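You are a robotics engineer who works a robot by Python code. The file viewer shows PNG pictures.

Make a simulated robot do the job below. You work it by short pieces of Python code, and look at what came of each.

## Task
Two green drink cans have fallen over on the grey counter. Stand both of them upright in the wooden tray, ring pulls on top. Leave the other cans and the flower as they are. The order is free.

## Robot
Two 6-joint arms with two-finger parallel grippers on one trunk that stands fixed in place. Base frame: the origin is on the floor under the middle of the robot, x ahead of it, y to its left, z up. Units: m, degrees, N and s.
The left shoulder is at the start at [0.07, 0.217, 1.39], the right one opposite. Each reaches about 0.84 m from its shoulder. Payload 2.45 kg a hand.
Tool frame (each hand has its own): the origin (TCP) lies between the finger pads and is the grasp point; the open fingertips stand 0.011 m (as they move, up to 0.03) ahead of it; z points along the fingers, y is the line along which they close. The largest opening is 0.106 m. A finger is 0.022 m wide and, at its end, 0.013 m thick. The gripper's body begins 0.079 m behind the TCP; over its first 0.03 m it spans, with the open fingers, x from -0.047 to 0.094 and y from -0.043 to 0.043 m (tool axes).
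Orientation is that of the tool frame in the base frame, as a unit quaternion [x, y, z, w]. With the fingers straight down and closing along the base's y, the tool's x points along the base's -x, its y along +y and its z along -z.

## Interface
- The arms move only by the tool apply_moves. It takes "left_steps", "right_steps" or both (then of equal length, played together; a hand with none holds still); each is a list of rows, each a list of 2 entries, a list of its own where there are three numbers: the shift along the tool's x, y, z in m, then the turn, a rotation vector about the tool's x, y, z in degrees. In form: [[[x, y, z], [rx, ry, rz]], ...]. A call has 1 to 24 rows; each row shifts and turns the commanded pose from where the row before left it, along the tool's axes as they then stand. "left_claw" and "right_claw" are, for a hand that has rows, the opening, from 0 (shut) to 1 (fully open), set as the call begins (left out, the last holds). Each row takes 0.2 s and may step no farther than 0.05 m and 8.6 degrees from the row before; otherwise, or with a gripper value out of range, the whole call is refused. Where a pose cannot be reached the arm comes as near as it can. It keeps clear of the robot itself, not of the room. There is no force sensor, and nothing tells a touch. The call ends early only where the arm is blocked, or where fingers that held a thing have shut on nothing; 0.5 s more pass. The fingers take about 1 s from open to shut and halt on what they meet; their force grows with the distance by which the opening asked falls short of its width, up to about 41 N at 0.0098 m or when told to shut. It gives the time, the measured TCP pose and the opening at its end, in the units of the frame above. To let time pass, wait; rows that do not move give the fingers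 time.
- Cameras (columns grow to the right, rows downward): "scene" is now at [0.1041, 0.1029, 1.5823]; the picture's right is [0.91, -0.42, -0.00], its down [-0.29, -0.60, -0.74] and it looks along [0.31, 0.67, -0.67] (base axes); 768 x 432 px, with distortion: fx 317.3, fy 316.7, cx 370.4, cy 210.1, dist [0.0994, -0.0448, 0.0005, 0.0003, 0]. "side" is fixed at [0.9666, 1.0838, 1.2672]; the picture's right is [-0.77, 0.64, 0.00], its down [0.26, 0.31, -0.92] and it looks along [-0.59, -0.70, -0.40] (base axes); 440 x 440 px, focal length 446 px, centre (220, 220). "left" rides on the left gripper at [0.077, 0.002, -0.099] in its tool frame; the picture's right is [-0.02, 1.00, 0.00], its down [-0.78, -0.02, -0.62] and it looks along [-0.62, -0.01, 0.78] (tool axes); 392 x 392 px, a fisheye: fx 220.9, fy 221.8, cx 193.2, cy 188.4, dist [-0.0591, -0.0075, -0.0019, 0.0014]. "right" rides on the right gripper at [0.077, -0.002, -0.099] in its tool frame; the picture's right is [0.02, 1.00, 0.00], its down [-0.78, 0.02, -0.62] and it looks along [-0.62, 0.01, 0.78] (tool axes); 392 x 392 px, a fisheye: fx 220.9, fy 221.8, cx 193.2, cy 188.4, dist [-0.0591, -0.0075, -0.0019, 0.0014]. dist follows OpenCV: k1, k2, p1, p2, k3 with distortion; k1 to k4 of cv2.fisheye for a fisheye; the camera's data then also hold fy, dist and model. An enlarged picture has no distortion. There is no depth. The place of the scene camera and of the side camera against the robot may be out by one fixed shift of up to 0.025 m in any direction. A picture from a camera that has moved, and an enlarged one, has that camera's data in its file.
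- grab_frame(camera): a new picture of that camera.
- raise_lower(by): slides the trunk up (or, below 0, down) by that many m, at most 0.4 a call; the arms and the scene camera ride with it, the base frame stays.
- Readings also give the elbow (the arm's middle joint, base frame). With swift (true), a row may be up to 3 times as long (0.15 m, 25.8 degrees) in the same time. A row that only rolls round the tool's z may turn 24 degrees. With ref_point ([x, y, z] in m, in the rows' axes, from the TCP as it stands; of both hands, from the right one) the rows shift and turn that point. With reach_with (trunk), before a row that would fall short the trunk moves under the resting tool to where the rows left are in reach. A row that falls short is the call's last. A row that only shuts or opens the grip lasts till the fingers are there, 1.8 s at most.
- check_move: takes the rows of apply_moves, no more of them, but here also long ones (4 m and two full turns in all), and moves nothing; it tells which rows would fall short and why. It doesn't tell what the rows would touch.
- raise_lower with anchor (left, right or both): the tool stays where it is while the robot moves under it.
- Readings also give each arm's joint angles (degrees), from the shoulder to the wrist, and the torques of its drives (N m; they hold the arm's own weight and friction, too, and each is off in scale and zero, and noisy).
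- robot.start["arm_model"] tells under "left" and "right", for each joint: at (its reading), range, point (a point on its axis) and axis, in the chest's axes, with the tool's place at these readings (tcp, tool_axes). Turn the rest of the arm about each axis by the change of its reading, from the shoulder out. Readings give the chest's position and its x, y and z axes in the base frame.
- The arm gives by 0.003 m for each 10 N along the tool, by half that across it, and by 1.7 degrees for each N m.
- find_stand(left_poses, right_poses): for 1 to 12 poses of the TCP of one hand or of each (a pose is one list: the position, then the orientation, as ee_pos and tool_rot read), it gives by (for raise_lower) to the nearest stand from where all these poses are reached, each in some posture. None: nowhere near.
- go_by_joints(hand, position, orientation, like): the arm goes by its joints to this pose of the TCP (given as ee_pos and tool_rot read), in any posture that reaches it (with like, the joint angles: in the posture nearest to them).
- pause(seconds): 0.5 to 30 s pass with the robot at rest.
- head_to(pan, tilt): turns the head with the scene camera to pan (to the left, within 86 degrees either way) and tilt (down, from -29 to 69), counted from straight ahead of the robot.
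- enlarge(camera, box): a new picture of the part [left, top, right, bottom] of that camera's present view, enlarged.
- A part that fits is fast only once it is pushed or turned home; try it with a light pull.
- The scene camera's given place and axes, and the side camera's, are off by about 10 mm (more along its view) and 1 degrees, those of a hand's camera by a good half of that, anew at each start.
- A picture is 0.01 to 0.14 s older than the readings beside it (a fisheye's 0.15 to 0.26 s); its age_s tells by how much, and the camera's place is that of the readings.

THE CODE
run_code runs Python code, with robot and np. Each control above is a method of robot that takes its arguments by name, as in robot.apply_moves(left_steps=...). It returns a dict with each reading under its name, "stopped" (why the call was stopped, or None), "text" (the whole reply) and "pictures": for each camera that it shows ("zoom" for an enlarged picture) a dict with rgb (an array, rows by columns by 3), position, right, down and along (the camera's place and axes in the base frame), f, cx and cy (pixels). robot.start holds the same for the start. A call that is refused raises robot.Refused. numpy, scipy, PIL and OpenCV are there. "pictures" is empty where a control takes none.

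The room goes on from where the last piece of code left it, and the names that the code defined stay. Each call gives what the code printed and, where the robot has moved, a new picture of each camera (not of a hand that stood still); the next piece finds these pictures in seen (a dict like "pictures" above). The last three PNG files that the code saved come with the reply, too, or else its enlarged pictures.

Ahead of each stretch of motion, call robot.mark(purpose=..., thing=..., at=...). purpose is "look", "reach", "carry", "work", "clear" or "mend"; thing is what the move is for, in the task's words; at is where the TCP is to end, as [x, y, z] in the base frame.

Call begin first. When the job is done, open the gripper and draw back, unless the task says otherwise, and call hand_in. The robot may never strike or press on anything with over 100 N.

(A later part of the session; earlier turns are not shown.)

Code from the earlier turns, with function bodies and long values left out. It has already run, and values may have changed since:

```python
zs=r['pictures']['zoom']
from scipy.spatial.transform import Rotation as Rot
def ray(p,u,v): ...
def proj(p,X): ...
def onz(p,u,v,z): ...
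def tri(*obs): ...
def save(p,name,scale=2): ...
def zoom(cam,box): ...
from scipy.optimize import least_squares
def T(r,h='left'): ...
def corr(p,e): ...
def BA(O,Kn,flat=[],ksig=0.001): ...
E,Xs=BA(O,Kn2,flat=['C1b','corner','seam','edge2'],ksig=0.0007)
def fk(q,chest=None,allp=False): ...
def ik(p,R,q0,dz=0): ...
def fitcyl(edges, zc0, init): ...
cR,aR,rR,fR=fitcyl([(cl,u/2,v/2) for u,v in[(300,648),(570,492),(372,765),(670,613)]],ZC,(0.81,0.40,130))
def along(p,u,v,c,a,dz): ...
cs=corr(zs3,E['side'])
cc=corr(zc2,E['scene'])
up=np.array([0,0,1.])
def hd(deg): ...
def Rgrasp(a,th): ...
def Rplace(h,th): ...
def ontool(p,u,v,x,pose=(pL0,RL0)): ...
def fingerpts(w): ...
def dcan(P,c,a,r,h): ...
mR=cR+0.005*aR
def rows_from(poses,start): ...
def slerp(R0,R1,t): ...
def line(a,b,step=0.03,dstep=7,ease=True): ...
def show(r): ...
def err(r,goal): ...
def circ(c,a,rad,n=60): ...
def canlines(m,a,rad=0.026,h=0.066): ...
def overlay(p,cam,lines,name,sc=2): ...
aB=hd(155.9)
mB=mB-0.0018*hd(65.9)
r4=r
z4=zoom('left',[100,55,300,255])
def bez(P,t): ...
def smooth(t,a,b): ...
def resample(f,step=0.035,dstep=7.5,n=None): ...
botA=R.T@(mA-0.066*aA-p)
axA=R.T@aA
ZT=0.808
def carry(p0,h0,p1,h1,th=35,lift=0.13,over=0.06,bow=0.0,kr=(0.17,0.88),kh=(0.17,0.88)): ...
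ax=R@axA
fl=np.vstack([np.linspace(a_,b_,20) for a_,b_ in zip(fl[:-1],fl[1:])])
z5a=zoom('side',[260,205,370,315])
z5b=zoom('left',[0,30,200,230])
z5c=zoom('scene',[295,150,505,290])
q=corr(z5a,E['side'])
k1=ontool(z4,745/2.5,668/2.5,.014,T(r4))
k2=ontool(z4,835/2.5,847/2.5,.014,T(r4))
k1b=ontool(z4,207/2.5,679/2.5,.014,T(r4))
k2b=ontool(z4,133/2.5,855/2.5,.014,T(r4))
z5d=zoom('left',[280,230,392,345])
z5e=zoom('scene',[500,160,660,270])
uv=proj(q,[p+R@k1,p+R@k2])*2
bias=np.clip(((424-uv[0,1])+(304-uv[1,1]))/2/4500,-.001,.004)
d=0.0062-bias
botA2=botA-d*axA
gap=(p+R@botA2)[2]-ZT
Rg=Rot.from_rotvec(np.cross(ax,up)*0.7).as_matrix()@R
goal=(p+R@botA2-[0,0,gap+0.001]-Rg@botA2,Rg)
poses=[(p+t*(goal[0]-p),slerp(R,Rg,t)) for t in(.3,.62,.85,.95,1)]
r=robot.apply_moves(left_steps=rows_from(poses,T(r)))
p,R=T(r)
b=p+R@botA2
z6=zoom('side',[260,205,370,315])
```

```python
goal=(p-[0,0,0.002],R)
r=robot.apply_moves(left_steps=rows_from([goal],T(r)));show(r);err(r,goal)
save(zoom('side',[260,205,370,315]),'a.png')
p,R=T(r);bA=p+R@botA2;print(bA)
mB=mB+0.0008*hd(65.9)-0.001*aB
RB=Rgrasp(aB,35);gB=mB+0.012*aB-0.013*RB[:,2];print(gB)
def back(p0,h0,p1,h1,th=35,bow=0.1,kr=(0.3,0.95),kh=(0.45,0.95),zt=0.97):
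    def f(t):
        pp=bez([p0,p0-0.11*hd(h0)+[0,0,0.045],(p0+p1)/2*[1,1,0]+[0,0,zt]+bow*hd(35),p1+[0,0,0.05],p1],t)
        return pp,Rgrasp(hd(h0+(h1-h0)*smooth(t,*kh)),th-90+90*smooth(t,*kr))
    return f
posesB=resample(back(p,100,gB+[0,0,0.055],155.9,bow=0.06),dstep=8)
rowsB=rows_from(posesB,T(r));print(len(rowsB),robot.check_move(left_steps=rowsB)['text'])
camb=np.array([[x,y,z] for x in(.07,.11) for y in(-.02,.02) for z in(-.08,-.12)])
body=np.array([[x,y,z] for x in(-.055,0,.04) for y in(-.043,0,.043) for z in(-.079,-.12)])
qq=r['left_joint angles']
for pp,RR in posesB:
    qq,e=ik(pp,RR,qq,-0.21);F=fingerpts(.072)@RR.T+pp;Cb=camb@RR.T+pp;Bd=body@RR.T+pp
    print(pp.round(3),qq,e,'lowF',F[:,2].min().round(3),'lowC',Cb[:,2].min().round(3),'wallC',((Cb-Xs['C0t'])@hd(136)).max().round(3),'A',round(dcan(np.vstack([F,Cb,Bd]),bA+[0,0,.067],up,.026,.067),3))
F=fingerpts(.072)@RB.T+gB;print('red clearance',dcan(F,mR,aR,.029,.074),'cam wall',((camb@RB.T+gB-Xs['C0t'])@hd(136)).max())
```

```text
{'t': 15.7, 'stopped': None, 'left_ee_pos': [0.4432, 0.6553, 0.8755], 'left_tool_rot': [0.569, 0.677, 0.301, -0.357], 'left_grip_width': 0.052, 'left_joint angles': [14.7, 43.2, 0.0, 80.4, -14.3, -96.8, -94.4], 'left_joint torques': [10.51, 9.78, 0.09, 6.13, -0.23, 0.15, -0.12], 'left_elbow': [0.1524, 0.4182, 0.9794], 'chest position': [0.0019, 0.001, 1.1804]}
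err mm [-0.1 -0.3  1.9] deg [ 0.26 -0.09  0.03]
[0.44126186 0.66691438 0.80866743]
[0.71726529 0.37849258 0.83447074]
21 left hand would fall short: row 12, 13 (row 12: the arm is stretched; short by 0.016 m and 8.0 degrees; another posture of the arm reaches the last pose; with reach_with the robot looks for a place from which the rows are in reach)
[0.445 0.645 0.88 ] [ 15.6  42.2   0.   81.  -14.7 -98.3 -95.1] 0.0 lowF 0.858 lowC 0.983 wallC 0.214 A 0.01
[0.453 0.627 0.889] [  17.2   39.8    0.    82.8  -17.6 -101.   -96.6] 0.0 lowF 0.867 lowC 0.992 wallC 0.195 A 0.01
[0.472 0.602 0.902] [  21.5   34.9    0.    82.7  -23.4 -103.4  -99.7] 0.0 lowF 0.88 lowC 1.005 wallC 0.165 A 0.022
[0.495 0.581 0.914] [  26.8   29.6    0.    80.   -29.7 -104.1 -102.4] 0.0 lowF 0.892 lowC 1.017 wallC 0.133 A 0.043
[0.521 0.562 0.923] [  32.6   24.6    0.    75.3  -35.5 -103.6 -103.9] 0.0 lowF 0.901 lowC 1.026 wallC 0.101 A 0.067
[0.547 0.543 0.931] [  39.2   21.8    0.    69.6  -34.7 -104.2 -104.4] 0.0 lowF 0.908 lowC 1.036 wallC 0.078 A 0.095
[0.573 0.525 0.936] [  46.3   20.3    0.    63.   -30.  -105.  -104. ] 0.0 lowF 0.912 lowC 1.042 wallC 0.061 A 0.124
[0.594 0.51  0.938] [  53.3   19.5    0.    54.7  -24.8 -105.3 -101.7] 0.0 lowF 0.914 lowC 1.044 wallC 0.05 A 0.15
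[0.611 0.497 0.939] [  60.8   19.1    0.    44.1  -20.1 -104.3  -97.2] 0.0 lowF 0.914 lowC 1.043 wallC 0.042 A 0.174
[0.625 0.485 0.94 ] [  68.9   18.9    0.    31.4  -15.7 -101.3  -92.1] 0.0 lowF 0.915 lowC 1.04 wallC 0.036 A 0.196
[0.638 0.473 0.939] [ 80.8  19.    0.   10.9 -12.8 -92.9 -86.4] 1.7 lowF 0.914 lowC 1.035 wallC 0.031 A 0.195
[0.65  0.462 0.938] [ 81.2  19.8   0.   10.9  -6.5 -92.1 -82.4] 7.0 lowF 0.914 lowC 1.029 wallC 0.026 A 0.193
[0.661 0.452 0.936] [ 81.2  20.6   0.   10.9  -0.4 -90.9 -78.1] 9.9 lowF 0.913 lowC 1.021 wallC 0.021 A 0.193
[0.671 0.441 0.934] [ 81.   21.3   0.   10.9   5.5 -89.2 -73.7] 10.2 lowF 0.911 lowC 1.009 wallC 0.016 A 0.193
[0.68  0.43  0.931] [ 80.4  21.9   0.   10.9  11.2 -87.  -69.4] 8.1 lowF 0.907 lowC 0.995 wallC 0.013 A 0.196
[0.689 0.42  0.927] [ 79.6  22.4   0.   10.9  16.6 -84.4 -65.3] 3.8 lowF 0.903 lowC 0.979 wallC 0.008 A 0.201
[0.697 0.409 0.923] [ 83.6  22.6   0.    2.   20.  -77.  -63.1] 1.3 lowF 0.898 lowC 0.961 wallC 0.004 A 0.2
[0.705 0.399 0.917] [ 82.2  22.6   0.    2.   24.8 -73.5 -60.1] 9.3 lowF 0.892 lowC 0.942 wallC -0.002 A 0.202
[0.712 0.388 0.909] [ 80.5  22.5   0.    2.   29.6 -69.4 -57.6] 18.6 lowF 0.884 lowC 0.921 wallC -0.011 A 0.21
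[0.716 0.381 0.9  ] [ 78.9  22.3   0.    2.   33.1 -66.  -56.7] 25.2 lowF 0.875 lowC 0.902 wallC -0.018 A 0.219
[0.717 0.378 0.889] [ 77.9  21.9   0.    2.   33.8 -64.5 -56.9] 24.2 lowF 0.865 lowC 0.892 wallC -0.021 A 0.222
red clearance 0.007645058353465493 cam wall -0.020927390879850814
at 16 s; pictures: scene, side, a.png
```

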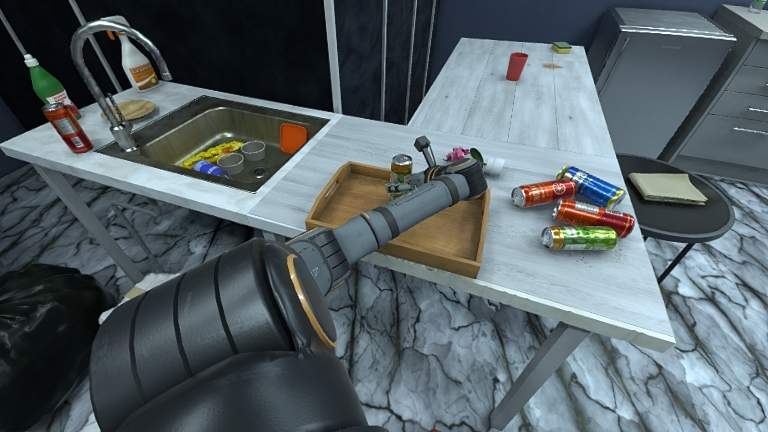

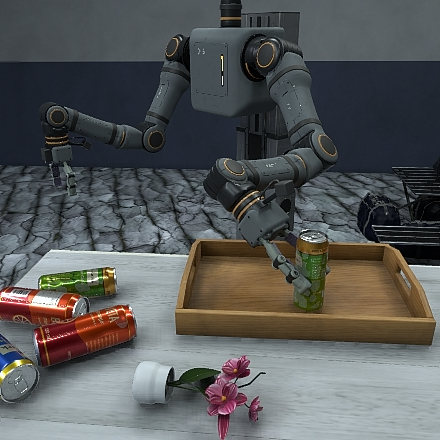

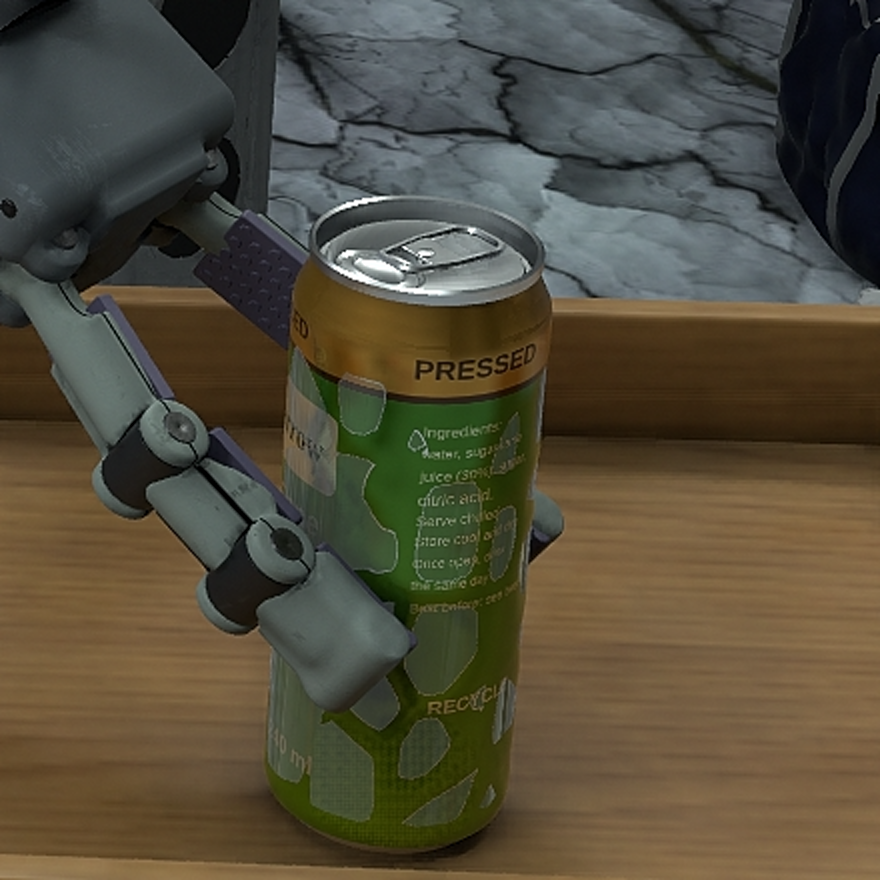

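```python
for bow in(0.02,-0.01,-0.04):
  for kr,kh in(((0.3,0.95),(0.45,0.95)),((0.35,0.95),(0.35,0.95))):
    ps=resample(back(p,100,gB+[0,0,0.055],155.9,bow=bow,kr=kr,kh=kh),dstep=8)
    qq=r['left_joint angles'];Q=[];ee=[];cl_=[]
    for pp,RR in ps:
        qq,e=ik(pp,RR,qq,-0.21);Q.append(qq);ee.append(e)
        cl_.append(dcan(fingerpts(.072)@RR.T+pp,bA+[0,0,.067],up,.026,.067))
    Q=np.array(Q);print(bow,kr,kh,len(ps),Q[:,5].min(),Q[:,3].min(),max(ee),np.abs(np.diff(Q,axis=0)).max(0),round(min(cl_),4),robot.check_move(left_steps=rows_from(ps+[(gB,RB)],T(r)))['text'])
```

```text
0.02 (0.3, 0.95) (0.45, 0.95) 21 -108.5 2.0 25.6 [ 8.   5.3  0.  14.   6.3  6.9  5.2] 0.0097 left hand would fall short: row 13, 14, 15 (row 13: the arm is stretched; short by 0.005 m and 2.0 degrees; another posture of the arm reaches the last pose; with reach_with the robot looks for a place from which the rows are in reach)
0.02 (0.35, 0.95) (0.35, 0.95) 21 -108.0 2.0 25.5 [11.7  5.3  0.  19.7  6.6  8.1  6.5] 0.0097 left hand would fall short: row 12, 13, 14, 15 (row 12: the arm is stretched; short by 0.014 m and 6.0 degrees; another posture of the arm reaches the last pose; with reach_with the robot looks for a place from which the rows are in reach)
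-0.01 (0.3, 0.95) (0.45, 0.95) 21 -110.9 20.0 0.0 [6.2 5.3 0.  8.4 6.7 5.4 6.4] 0.0098 every row is in reach
-0.01 (0.35, 0.95) (0.35, 0.95) 21 -110.3 2.0 25.8 [ 8.3  5.3  0.  11.6  6.3  7.7  5.8] 0.0098 every row is in reach
-0.04 (0.3, 0.95) (0.45, 0.95) 21 -113.2 31.3 0.0 [5.9 5.4 0.  7.6 6.3 5.9 6. ] 0.0099 every row is in reach
-0.04 (0.35, 0.95) (0.35, 0.95) 21 -112.9 25.6 0.0 [8.1 5.5 0.  8.2 7.  6.2 5.9] 0.0099 every row is in reach
at 16 s; pictures: scene, side
```

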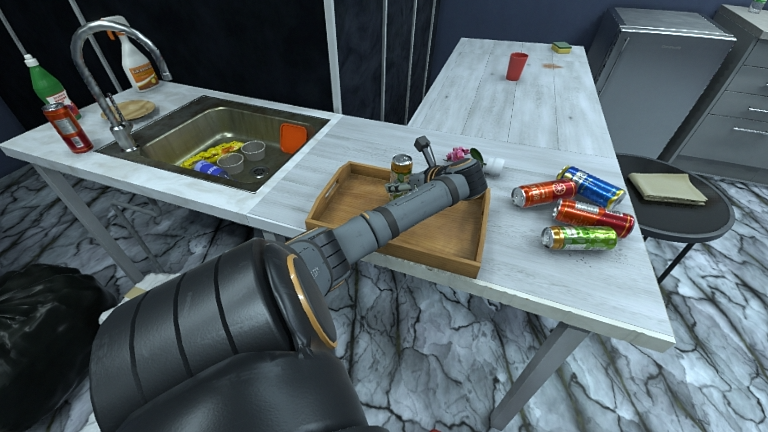

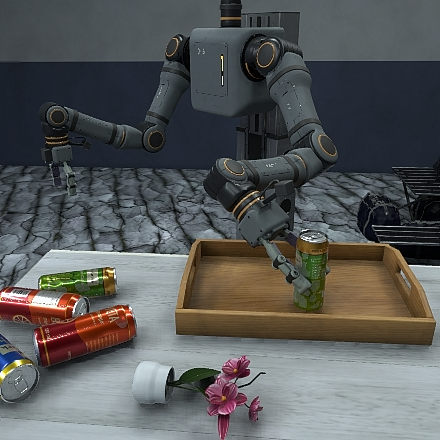

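```python
robot.mark(purpose='clear',thing='first green drink can',at=p.round(3).tolist())
r=robot.apply_moves(left_steps=[[[0,0,0],[0,0,0]]],left_claw=0.071/0.106);show(r)
p,R=T(r)
ps=resample(back(p,100,gB+[0,0,0.055],155.9,bow=-0.025),dstep=8)
rows=rows_from(ps,T(r));ck=robot.check_move(left_steps=rows)['text'];print(ck)
if r['left_grip_width']>0.068 and 'every row is in reach' in ck:
    robot.mark(purpose='reach',thing='second green drink can',at=gB.round(3).tolist())
    r=robot.apply_moves(left_steps=rows);show(r);err(r,ps[-1])
    z7=zoom('left',[110,0,310,200]);overlay(z7,'left',canlines(mB,aB)+canlines(mR,aR,.029,.074),'a.png',2.5)
    save(zoom('side',[20,150,220,350]),'b.png')
```

```text
{'t': 16.5, 'stopped': None, 'left_ee_pos': [0.4433, 0.6543, 0.8719], 'left_tool_rot': [0.57, 0.676, 0.301, -0.356], 'left_grip_width': 0.0706, 'left_joint angles': [14.5, 43.0, 0.0, 80.2, -14.4, -96.4, -94.2], 'left_joint torques': [10.71, 13.28, -0.63, 7.0, -1.12, 0.18, -0.14], 'left_elbow': [0.1541, 0.4202, 0.9776], 'chest position': [0.0022, 0.0011, 1.1803]}
every row is in reach
{'t': 21.3, 'stopped': None, 'left_ee_pos': [0.72, 0.3799, 0.8901], 'left_tool_rot': [0.199, 0.933, -0.064, 0.294], 'left_grip_width': 0.0706, 'left_joint angles': [49.3, 24.1, 0.0, 51.7, 38.0, -75.5, -39.4], 'left_joint torques': [19.57, 6.05, -0.11, 8.24, 0.51, 0.84, -0.2], 'left_elbow': [0.2915, 0.3386, 1.0274], 'chest position': [0.0045, 0.0007, 1.1801]}
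err mm [2.7 1.4 0.6] deg [-0.13  0.05 -0.02]
at 21 s; pictures: scene, left, side, a.png, b.png
```

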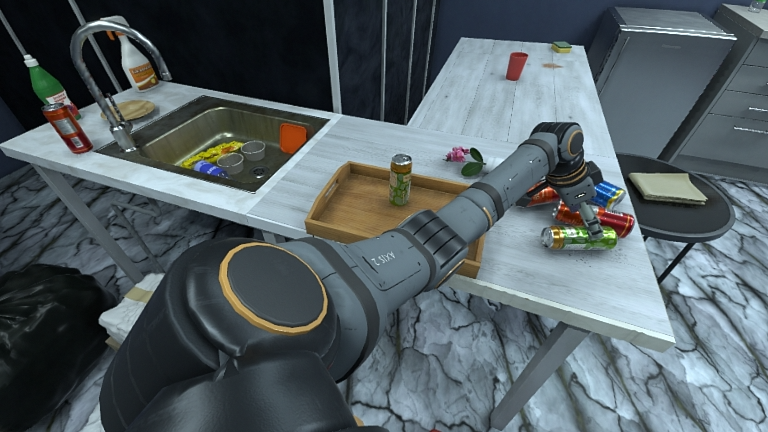

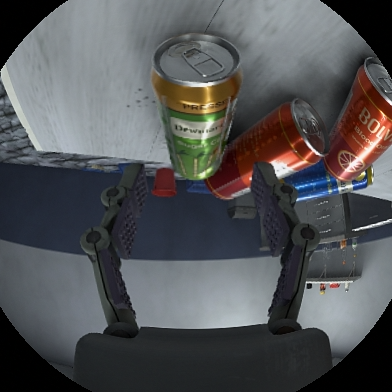

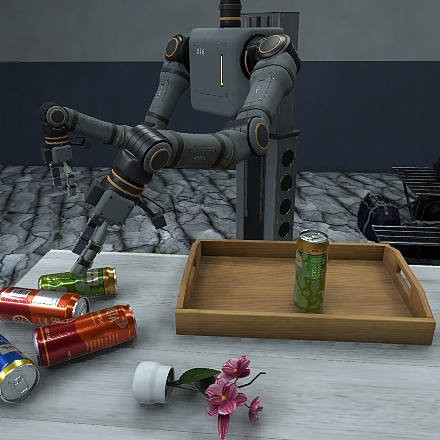

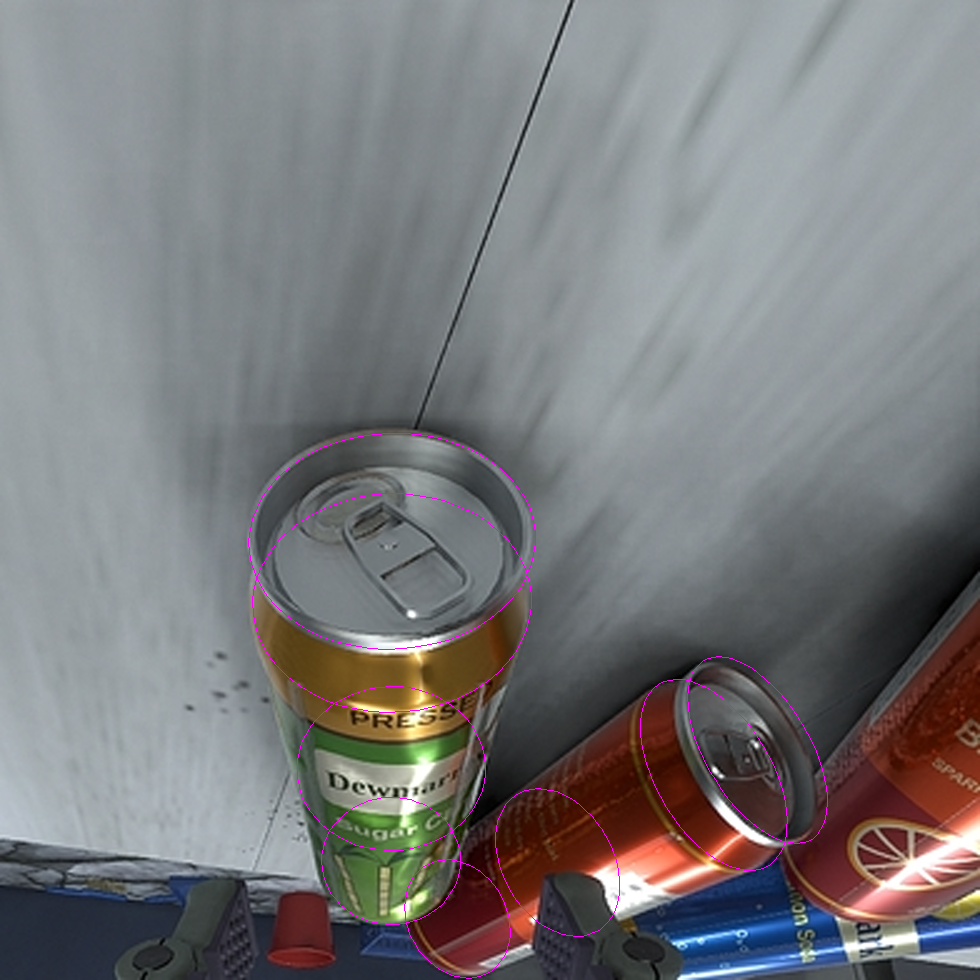

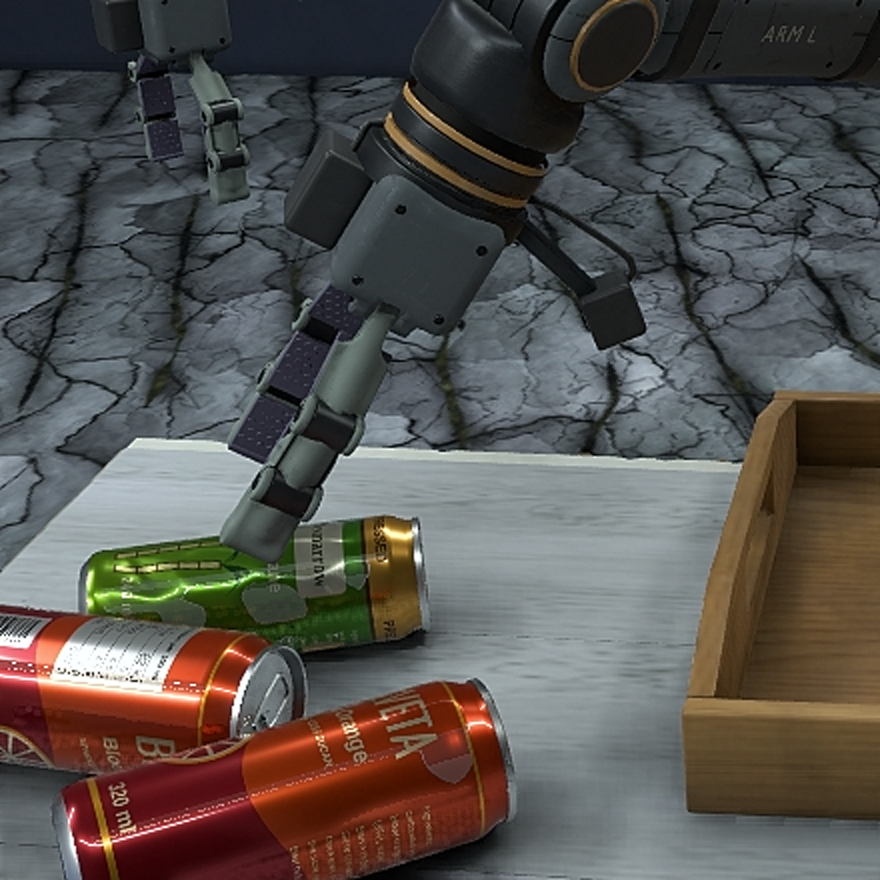

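```python
goal=(gB-0.001*hd(65.9),RB)
rows=rows_from(line(T(r),goal,step=0.016),T(r))
ck=robot.check_move(left_steps=rows)['text'];print(ck)
if 'every row is in reach' in ck:
    r=robot.apply_moves(left_steps=rows);show(r);err(r,goal)
    if r['stopped'] is None and np.linalg.norm(T(r)[0]-gB)<0.004:
        r=robot.apply_moves(left_steps=[[[0,0,0],[0,0,0]]],left_claw=0.043/0.106);show(r);err(r,goal)
z8=zoom('left',[100,55,300,255]);overlay(z8,'left',canlines(mB,aB),'a.png',2.5)
save(zoom('side',[20,190,170,340]),'b.png')
p,R=T(r);botB=R.T@(mB-0.068*aB-p);axB=R.T@aB;print(botB,axB);botB[1]=0
for xy in((0.51,0.575),(0.50,0.56)):
 for h1 in(105,98):
  for bow in(0.0,0.04,0.08):
    RP=Rplace(h1,35);pp1=np.array([*xy,ZT+.03])-RP@botB
    poses=resample(carry(p,155.9,pp1,h1,bow=bow,over=0.08,lift=0.15,kr=(.17,.85),kh=(.2,.75)))
    q=r['left_joint angles'];Q=[];ee=[];low=[]
    for pp,RR in poses:
        q,e=ik(pp,RR,q,-0.21);Q.append(q);ee.append(e)
        b=pp+RR@botB;ax=RR@axB
        P=np.vstack([circ(b+t*ax,ax,0.026,24) for t in np.linspace(0,.134,8)]+[camb@RR.T+pp]);w=(P-Xs['C0t'])@hd(136)
        m=(w>-0.025)&(w<0.035)
        if m.any(): low.append(P[m,2].min())
    Q=np.array(Q);print(xy,h1,bow,len(poses),Q[:,5].min(),Q[:,3].min(),max(ee),np.abs(np.diff(Q,axis=0)).max(0),np.round(min(low),3))
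```

```text
every row is in reach
{'t': 22.7, 'stopped': None, 'left_ee_pos': [0.7161, 0.376, 0.8348], 'left_tool_rot': [0.199, 0.933, -0.065, 0.294], 'left_grip_width': 0.0706, 'left_joint angles': [46.3, 22.9, 0.0, 46.9, 39.0, -68.7, -43.0], 'left_joint torques': [17.97, 5.43, -0.1, 8.52, 0.4, 0.81, -0.23], 'left_elbow': [0.2894, 0.3305, 1.0141], 'chest position': [0.0045, 0.0007, 1.1801]}
err mm [-0.8 -1.6  0.3] deg [-0.24  0.07 -0.06]
{'t': 23.7, 'stopped': None, 'left_ee_pos': [0.7162, 0.3762, 0.8353], 'left_tool_rot': [0.2, 0.933, -0.061, 0.294], 'left_grip_width': 0.0516, 'left_joint angles': [46.1, 22.9, 0.0, 47.4, 38.6, -68.5, -42.9], 'left_joint torques': [18.48, 5.28, 0.41, 8.76, 0.64, 0.55, -0.21], 'left_elbow': [0.2894, 0.3301, 1.0119], 'chest position': [0.0043, 0.0007, 1.1801]}
err mm [-0.7 -1.4  0.8] deg [ 0.22 -0.03 -0.03]
[-0.06514784  0.00253009  0.05951879] [ 8.19807000e-01 -5.21904320e-04 -5.72639687e-01]
(0.51, 0.575) 105 0.0 20 -115.0 35.2 2.9 [5.8 2.1 0.  7.6 7.  8.1 6.3] 0.882
(0.51, 0.575) 105 0.04 20 -100.0 2.0 54.5 [6.5 2.  0.  9.9 8.4 7.4 6.6] 0.882
(0.51, 0.575) 105 0.08 20 -98.1 2.0 54.3 [12.2  1.9  0.  18.5  9.9  6.5  7.9] 0.882
(0.51, 0.575) 98 0.0 21 -115.0 36.1 2.6 [6.  2.  0.  7.4 6.5 8.  6.4] 0.882
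(0.51, 0.575) 98 0.04 21 -112.6 15.3 0.0 [6.7 1.9 0.  8.5 7.5 7.3 6.7] 0.882
(0.51, 0.575) 98 0.08 21 -109.6 10.9 8.7 [ 9.8  1.8  0.  15.3  8.4  6.5  7.7] 0.882
(0.5, 0.56) 105 0.0 20 -115.0 40.7 12.9 [6.9 2.1 0.  9.6 7.2 8.3 6.2] 0.882
(0.5, 0.56) 105 0.04 20 -115.0 27.2 1.3 [6.7 2.  0.  7.8 7.2 7.6 6.3] 0.882
(0.5, 0.56) 105 0.08 20 -98.6 2.0 62.9 [ 9.4  1.9  0.  14.6  9.2  6.7  6.9] 0.882
(0.5, 0.56) 98 0.0 21 -115.0 41.2 12.1 [6.3 2.  0.  9.2 6.4 8.1 6.3] 0.882
(0.5, 0.56) 98 0.04 21 -115.0 28.3 0.8 [6.9 1.9 0.  8.  6.7 7.5 6.4] 0.882
(0.5, 0.56) 98 0.08 21 -97.7 2.0 77.1 [10.8  1.8  0.  16.8  9.3  6.8  7.1] 0.882
at 24 s; pictures: scene, left, side, a.png, b.png
```

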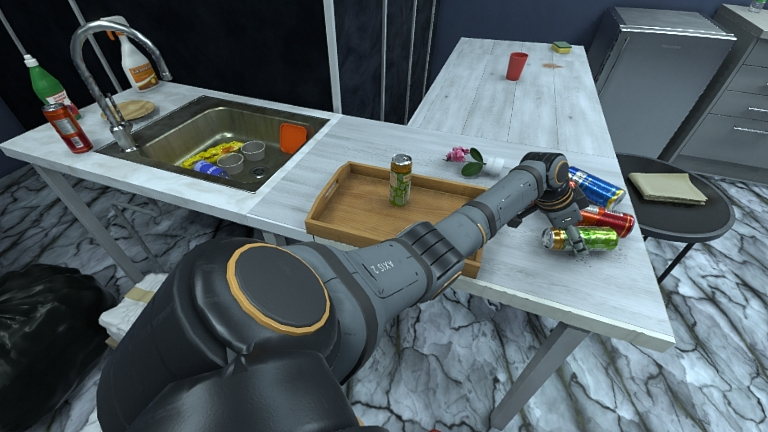

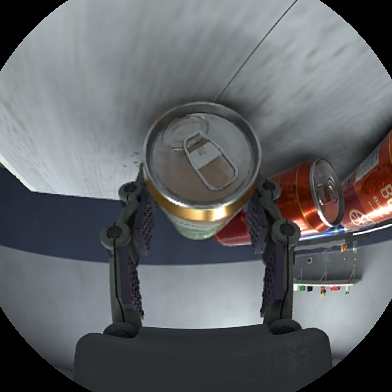

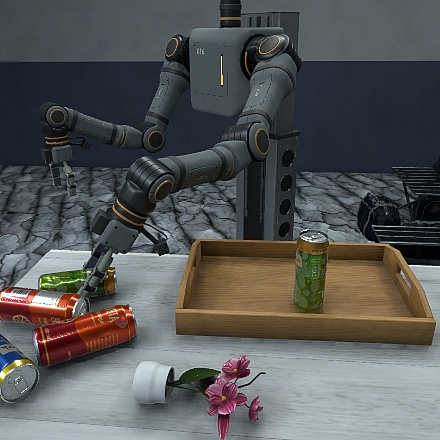

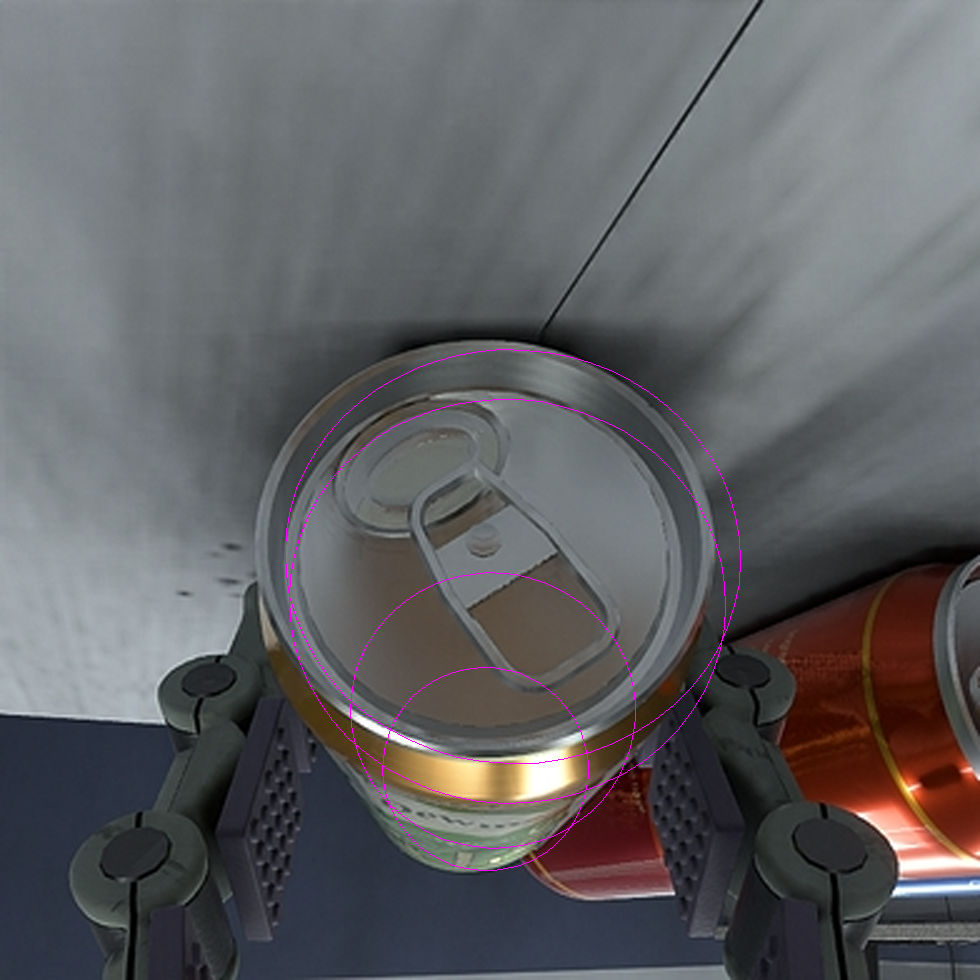

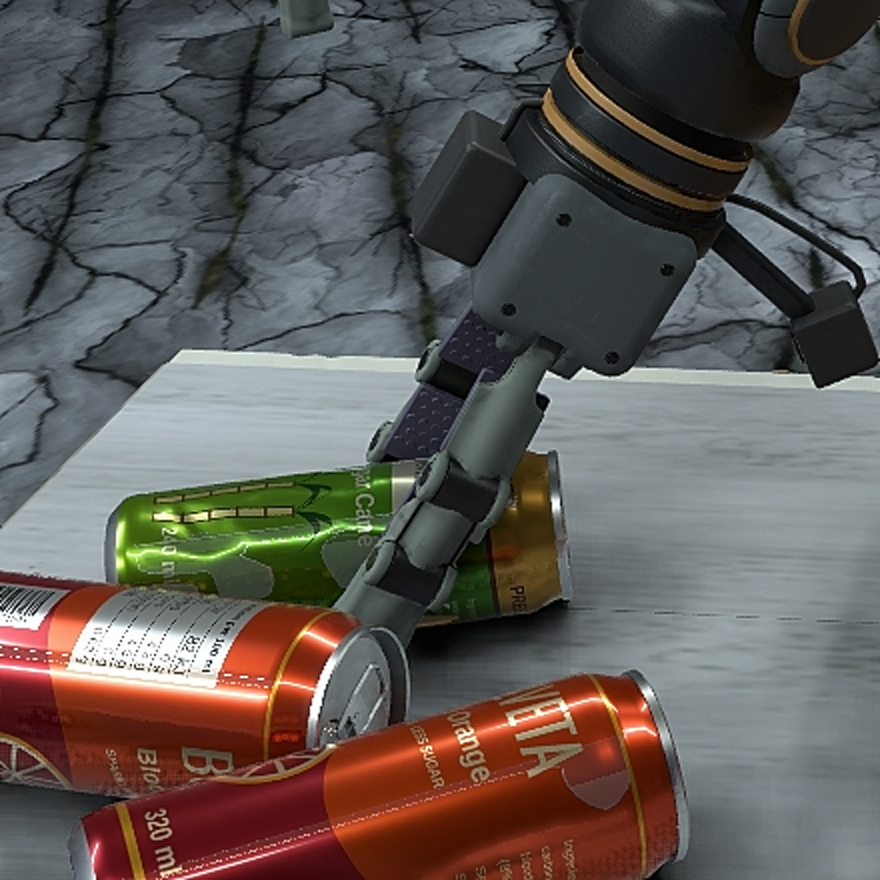

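```python
r8=r
def rimfit(pic,rr,pts,axT,rad=0.0232):
    pp,RR=T(rr);q=corr(pic,E['left']);rs=[ray(q,u/2.5,v/2.5) for u,v in pts]
    rs=[(RR.T@(o-pp),RR.T@d) for o,d in rs]
    def f(c): return [(np.linalg.norm(o+d*((c-o)@axT)/(d@axT)-c)-rad)*1000 for o,d in rs]
    so=least_squares(f,[.05,0,-.025],x_scale=.01);return so.x,so.fun.round(2)
tA=rimfit(z4,r4,[(188,432),(774,425),(482,174),(482,679)],axA);tB=rimfit(z8,r8,[(254,552),(715,548),(484,340),(484,753)],axB)
Lc=(tA[0]-botA2)@axA;print(tA,tB,'length',Lc)
botB2=botB+((tB[0]-botB)@axB-Lc)*axB;print(botB,botB2)
ZT=0.8087
xyB=(0.518,0.582);RP=Rplace(100,35);pPB=np.array([*xyB,ZT])-RP@botB2
poses=resample(carry(p,155.9,pPB+[0,0,.028],100,bow=0.02,over=0.082,lift=0.15,kr=(.17,.85),kh=(.2,.75)))
rows=rows_from(poses,T(r));ck=robot.check_move(left_steps=rows)['text'];print(len(rows),ck)
q=r['left_joint angles'];ok=True
for pp,RR in poses:
    q,e=ik(pp,RR,q,-0.21);b=pp+RR@botB2;ax=RR@axB
    P=np.vstack([circ(b+t*ax,ax,0.026,24) for t in np.linspace(0,.134,8)]+[camb@RR.T+pp,fingerpts(.052)@RR.T+pp,body@RR.T+pp]);w=(P-Xs['C0t'])@hd(136)
    m=(w>-0.015)&(w<0.03);lw=P[m,2].min() if m.any() else 9;dA=dcan(P,bA+[0,0,.067],up,.026,.067)
    if lw<0.877 or dA<0.025: ok=False
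    print(pp.round(3),q,e,'wall',round(lw,3),'A',round(dA,3),'red',round(dcan(P,mR,aR,.029,.074),3))
if ok and 'every row is in reach' in ck:
    robot.mark(purpose='carry',thing='second green drink can',at=pPB.round(3).tolist())
    r=robot.apply_moves(left_steps=rows);show(r);err(r,poses[-1])
    p,R=T(r);b=p+R@botB2;ax=R@axB;print(b,ax)
    z9=zoom('side',[205,205,335,335]);overlay(z9,'side',canlines(b+.067*ax,ax)+[circ(b,ax,.021),[p+R@k1]],'b.png',2)
    z9l=zoom('left',[100,55,300,255]);overlay(z9l,'left',[circ(p+R@tB[0],ax,.0232)],'a.png',2.5)
```

```text
(array([ 0.06161335,  0.00015319, -0.02789722]), array([-0.06, -0.06,  0.05,  0.07])) (array([ 0.04714194, -0.00058023, -0.01939943]), array([ 0.13,  0.13, -0.12, -0.15])) length 0.1334449722816678
[-0.06514784  0.          0.05951879] [-6.20301275e-02 -1.98479475e-06  5.73410521e-02]
21 every row is in reach
[0.716 0.376 0.846] [ 47.6  22.9   0.   46.5  38.3 -69.5 -42.7] 0.0 wall 9 A 0.223 red 0.004
[0.714 0.378 0.869] [ 47.7  23.8   0.   50.   38.4 -72.7 -40.8] 0.0 wall 9 A 0.22 red 0.01
[0.708 0.386 0.901] [ 47.9  25.7   0.   54.8  39.3 -77.3 -38.7] 0.0 wall 0.936 A 0.211 red 0.029
[0.697 0.4   0.929] [ 49.8  27.6   0.   56.9  38.9 -83.4 -37.6] 0.0 wall 0.937 A 0.196 red 0.05
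[0.685 0.414 0.947] [ 55.8  27.9   0.   51.9  35.2 -90.9 -42.7] 0.0 wall 0.969 A 0.187 red 0.062
[0.674 0.425 0.958] [ 61.6  27.4   0.   45.6  30.  -96.1 -48.9] 0.0 wall 0.994 A 0.185 red 0.068
[0.664 0.436 0.966] [ 67.1  26.6   0.   38.8  23.6 -99.5 -55.4] 0.0 wall 1.014 A 0.181 red 0.073
[0.655 0.447 0.972] [  72.2   25.6    0.    32.    16.6 -101.3  -61.8] 0.0 wall 1.039 A 0.182 red 0.077
[0.645 0.457 0.976] [  76.5   24.7    0.    25.8    9.4 -102.   -67.8] 0.0 wall 0.97 A 0.186 red 0.082
[0.635 0.467 0.98 ] [  79.    23.8    0.    22.2    2.8 -102.6  -73.1] 0.0 wall 0.968 A 0.188 red 0.09
[0.626 0.476 0.982] [  78.2   23.1    0.    24.    -2.8 -104.7  -78.1] 0.0 wall 0.963 A 0.183 red 0.1
[0.616 0.486 0.984] [  74.8   22.5    0.    29.7   -7.6 -107.6  -83.2] 0.0 wall 0.954 A 0.173 red 0.111
[0.606 0.496 0.985] [  70.3   22.2    0.    36.9  -12.3 -110.1  -88.5] 0.0 wall 0.926 A 0.165 red 0.123
[0.595 0.506 0.985] [  65.3   21.9    0.    44.6  -17.1 -111.7  -94. ] 0.0 wall 0.894 A 0.157 red 0.137
[0.585 0.516 0.984] [  59.9   21.9    0.    52.3  -21.6 -112.2  -99.3] 0.0 wall 0.892 A 0.148 red 0.152
[0.573 0.526 0.982] [  54.2   22.2    0.    59.8  -26.  -111.6 -103.9] 0.0 wall 0.892 A 0.131 red 0.168
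[0.561 0.537 0.978] [  48.1   22.7    0.    66.9  -30.  -109.9 -107.6] 0.0 wall 0.894 A 0.112 red 0.186
[0.546 0.55  0.97 ] [  42.1   23.3    0.    71.9  -34.5 -107.4 -108.6] 0.0 wall 0.962 A 0.091 red 0.196
[0.528 0.565 0.952] [  36.1   24.9    0.    74.9  -36.3 -105.  -106.8] 0.0 wall 0.952 A 0.066 red 0.196
[0.521 0.57  0.931] [  33.4   25.8    0.    75.   -34.6 -103.6 -104.7] 0.0 wall 0.932 A 0.058 red 0.193
[0.52  0.571 0.92 ] [  32.6   25.6    0.    74.2  -34.4 -102.6 -103.5] 0.0 wall 0.921 A 0.057 red 0.189
{'t': 28.4, 'stopped': None, 'left_ee_pos': [0.5192, 0.5703, 0.9178], 'left_tool_rot': [0.571, 0.68, 0.295, -0.354], 'left_grip_width': 0.0516, 'left_joint angles': [31.6, 26.0, 0.0, 75.7, -33.8, -103.2, -103.4], 'left_joint torques': [16.05, 9.31, 0.43, 8.93, -1.46, 0.52, -0.11], 'left_elbow': [0.2371, 0.3475, 0.9706], 'chest position': [0.0045, 0.0011, 1.1801]}
err mm [-0.8 -0.5 -2.6] deg [-0.17  0.15  0.05]
[0.51699429 0.58126296 0.83407019] [0.00186248 0.00406716 0.99998999]
at 28 s; pictures: scene, left, side, b.png, a.png
```

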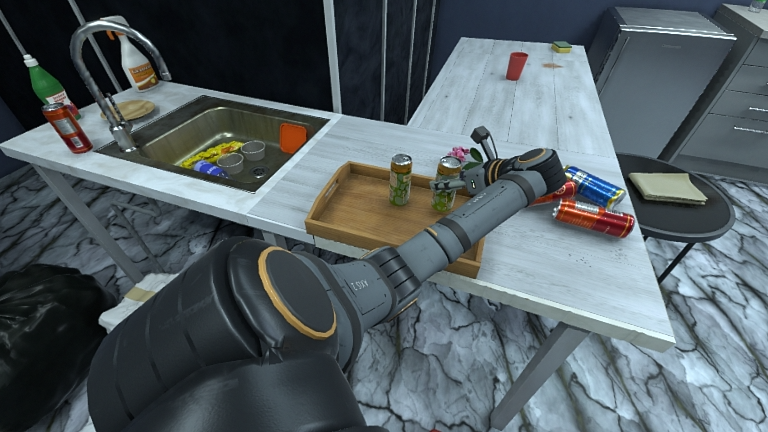

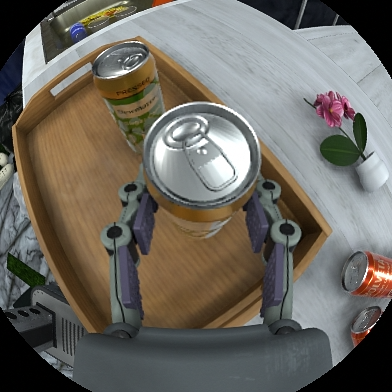

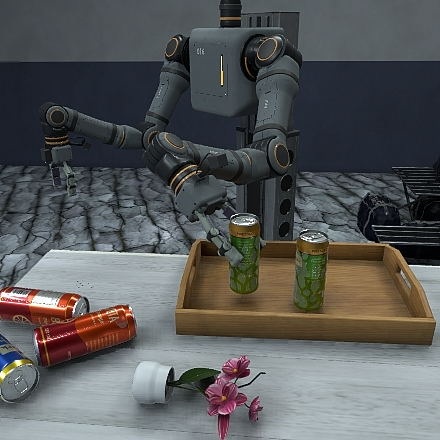

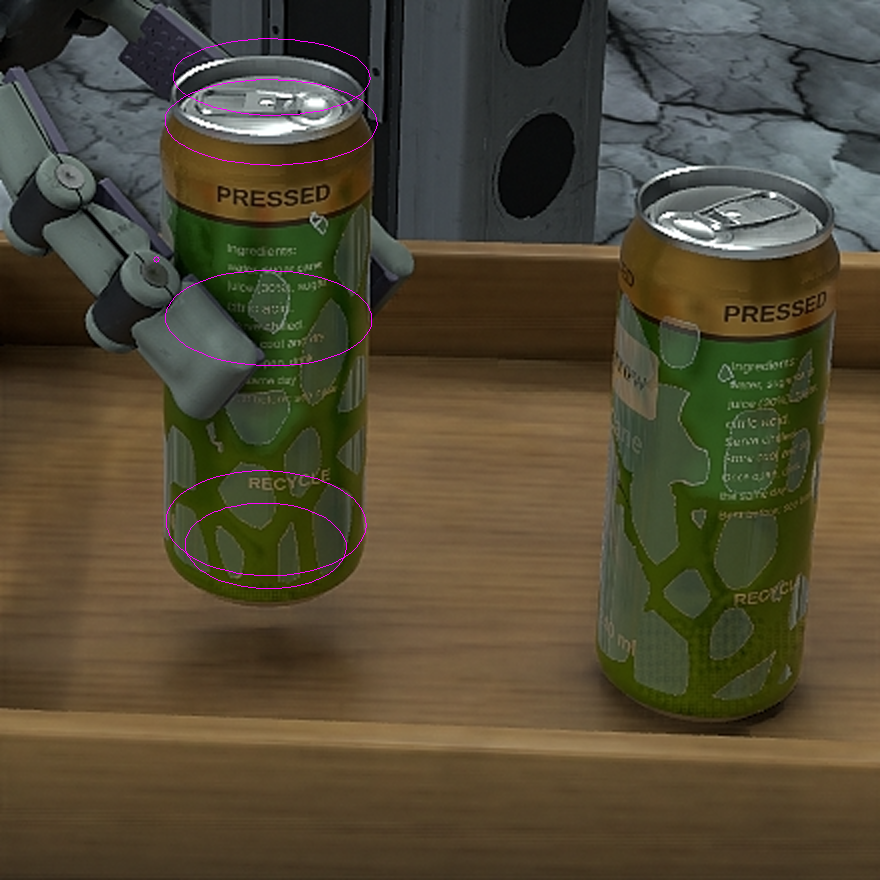

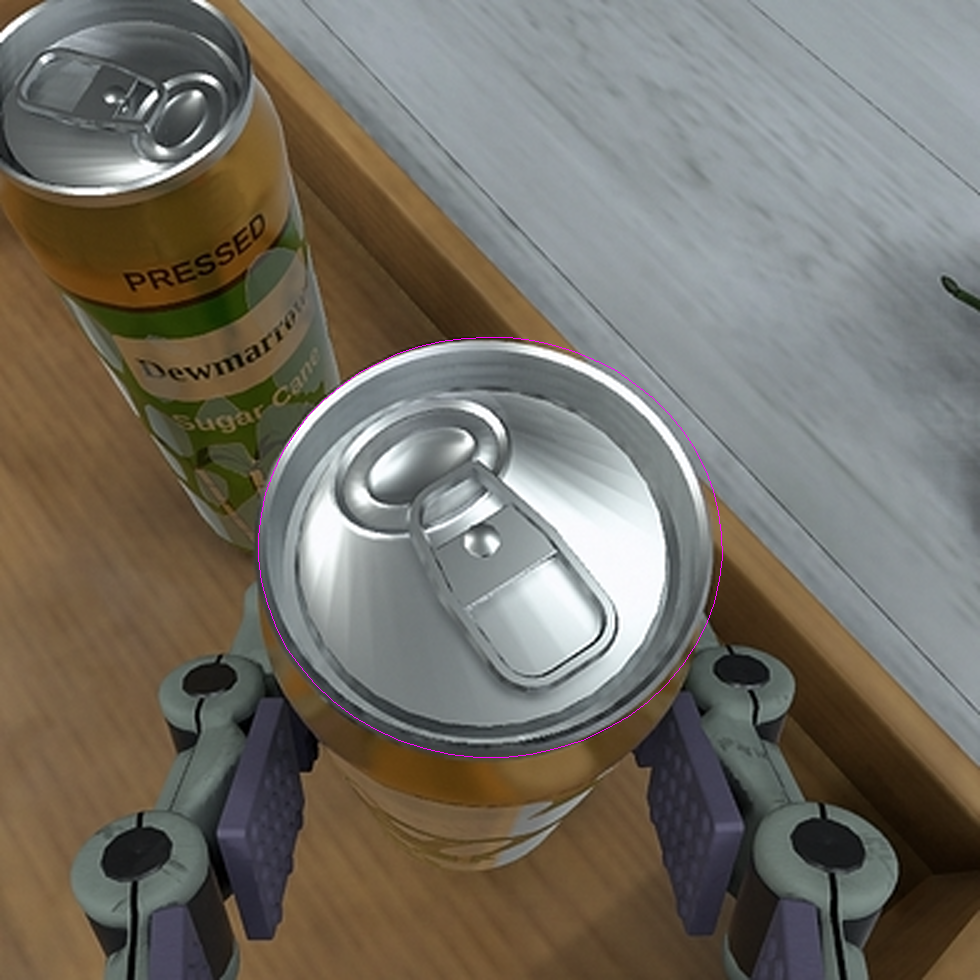

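```python
gap=b[2]-ZT
goal=(p-[0,0,gap+0.0015],R)
poses=[(p+t*(goal[0]-p),R) for t in(.3,.62,.85,.95,1)]
robot.mark(purpose='carry',thing='second green drink can',at=goal[0].round(3).tolist())
r=robot.apply_moves(left_steps=rows_from(poses,T(r)));show(r);err(r,goal)
p,R=T(r);bB=p+R@botB2;print(bB)
save(zoom('side',[205,205,335,335]),'a.png')
```

```text
{'t': 29.6, 'stopped': None, 'left_ee_pos': [0.5176, 0.5704, 0.8958], 'left_tool_rot': [0.569, 0.68, 0.298, -0.355], 'left_grip_width': 0.0516, 'left_joint angles': [30.5, 25.1, 0.0, 73.0, -34.3, -100.6, -100.7], 'left_joint torques': [14.62, 5.96, 0.31, 7.1, -0.38, 0.51, -0.15], 'left_elbow': [0.2315, 0.3455, 0.9645], 'chest position': [0.0023, 0.0005, 1.1801]}
err mm [-1.6  0.1  4.9] deg [ 0.38 -0.19  0.07]
[0.51565241 0.58191558 0.81213799]
at 30 s; pictures: scene, left, side, a.png
```

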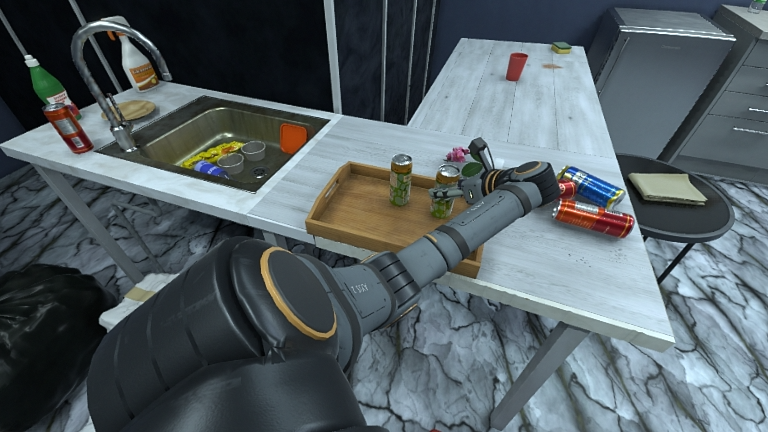

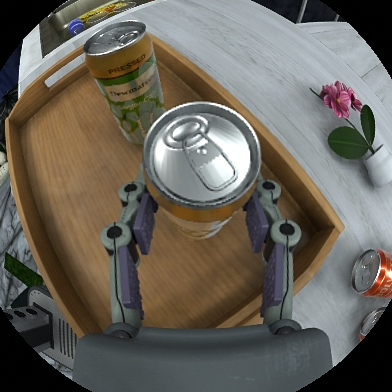

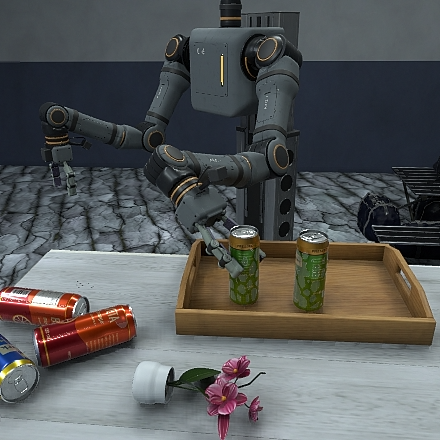

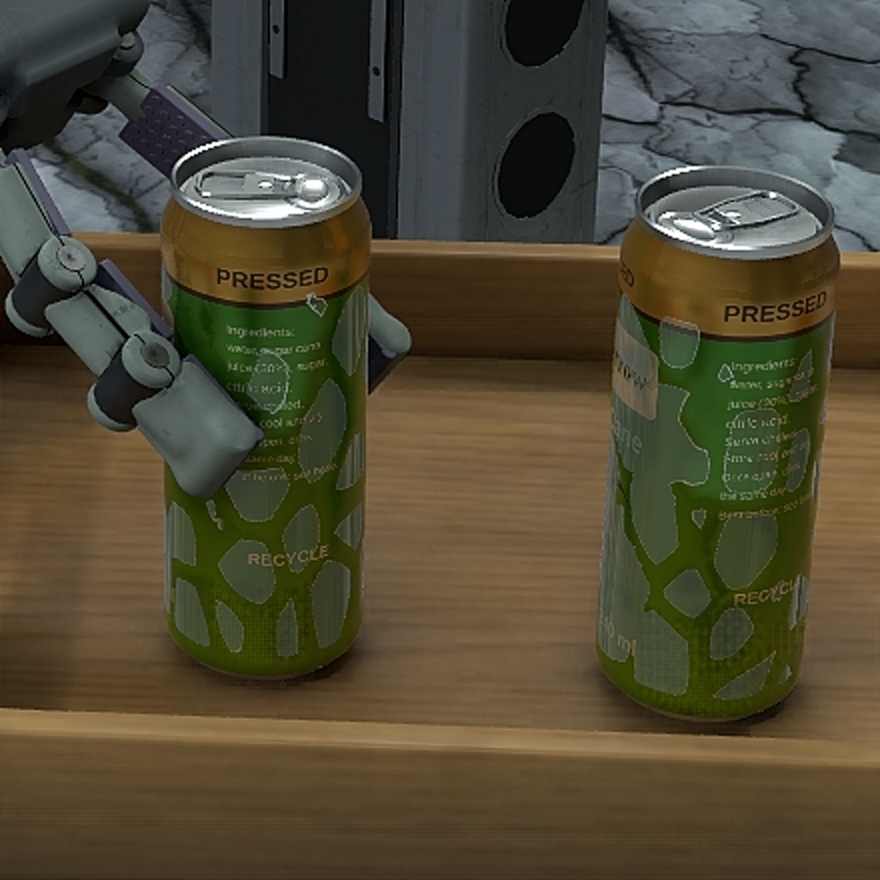

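```python
end=None
for dv,Re in((-0.13*hd(100)+0.03*hd(10)+[0,0,0.085],Rplace(100,30)),(-0.11*hd(100)+0.04*hd(10)+[0,0,0.07],Rplace(98,30))):
    def f(t,p0=p,R0=R): return bez([p0,p0-0.08*hd(100)+[0,0,0.04],p0+dv],t),slerp(R0,Re,smooth(t,.4,1))
    ps=resample(f);ck=robot.check_move(left_steps=rows_from(ps,T(r)))['text']
    cB_=min(dcan(fingerpts(.08)@RR.T+pp,bB+[0,0,.064],up,.026,.067) for pp,RR in ps)
    cA_=min(dcan(fingerpts(.106)@RR.T+pp,bA+[0,0,.067],up,.026,.067) for pp,RR in [(p,R)]+ps)
    print(len(ps),ck,cB_,cA_,ik(*ps[-1],r['left_joint angles'],-0.21))
    if 'every row is in reach' in ck and cB_>0.01 and cA_>0.02: end=ps;break
if end:
    robot.mark(purpose='clear',thing='second green drink can',at=end[-1][0].round(3).tolist())
    r=robot.apply_moves(left_steps=[[[0,0,0],[0,0,0]]],left_claw=0.08/0.106);show(r)
    if r['left_grip_width']>0.075:
        r=robot.apply_moves(left_steps=rows_from(end,T(r)),left_claw=1.0);show(r);err(r,end[-1])
    save(zoom('side',[160,160,440,440]),'a.png')
    zend=zoom('side',[0,220,180,400]);save(np.hstack([zs['rgb'],zend['rgb']]),'b.png',1.5)
```

```text
7 every row is in reach 0.014027563114084412 0.0672586918967612 (array([  43.5,    6. ,    0. ,   70.1,  -59.6, -108. , -107.6]), 0.0)
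{'t': 30.6, 'stopped': None, 'left_ee_pos': [0.5179, 0.5711, 0.8911], 'left_tool_rot': [0.569, 0.679, 0.297, -0.356], 'left_grip_width': 0.0799, 'left_joint angles': [30.2, 25.1, 0.0, 73.1, -34.2, -100.5, -100.5], 'left_joint torques': [15.93, 8.45, 0.37, 7.72, -1.25, 0.37, -0.18], 'left_elbow': [0.2306, 0.3442, 0.9632], 'chest position': [0.0022, 0.0012, 1.1806]}
{'t': 33.2, 'stopped': None, 'left_ee_pos': [0.572, 0.449, 0.9808], 'left_tool_rot': [0.559, 0.664, 0.32, -0.38], 'left_grip_width': 0.1059, 'left_joint angles': [43.3, 6.3, 0.0, 71.3, -59.0, -108.3, -108.1], 'left_joint torques': [19.17, 3.15, -0.12, 8.36, -1.1, 0.62, -0.19], 'left_elbow': [0.2932, 0.251, 0.9854], 'chest position': [0.0027, 0.0007, 1.1806]}
err mm [2.3 1.4 0. ] deg [-0.42 -0.08 -0.19]
at 33 s; pictures: scene, left, side, a.png, b.png
```

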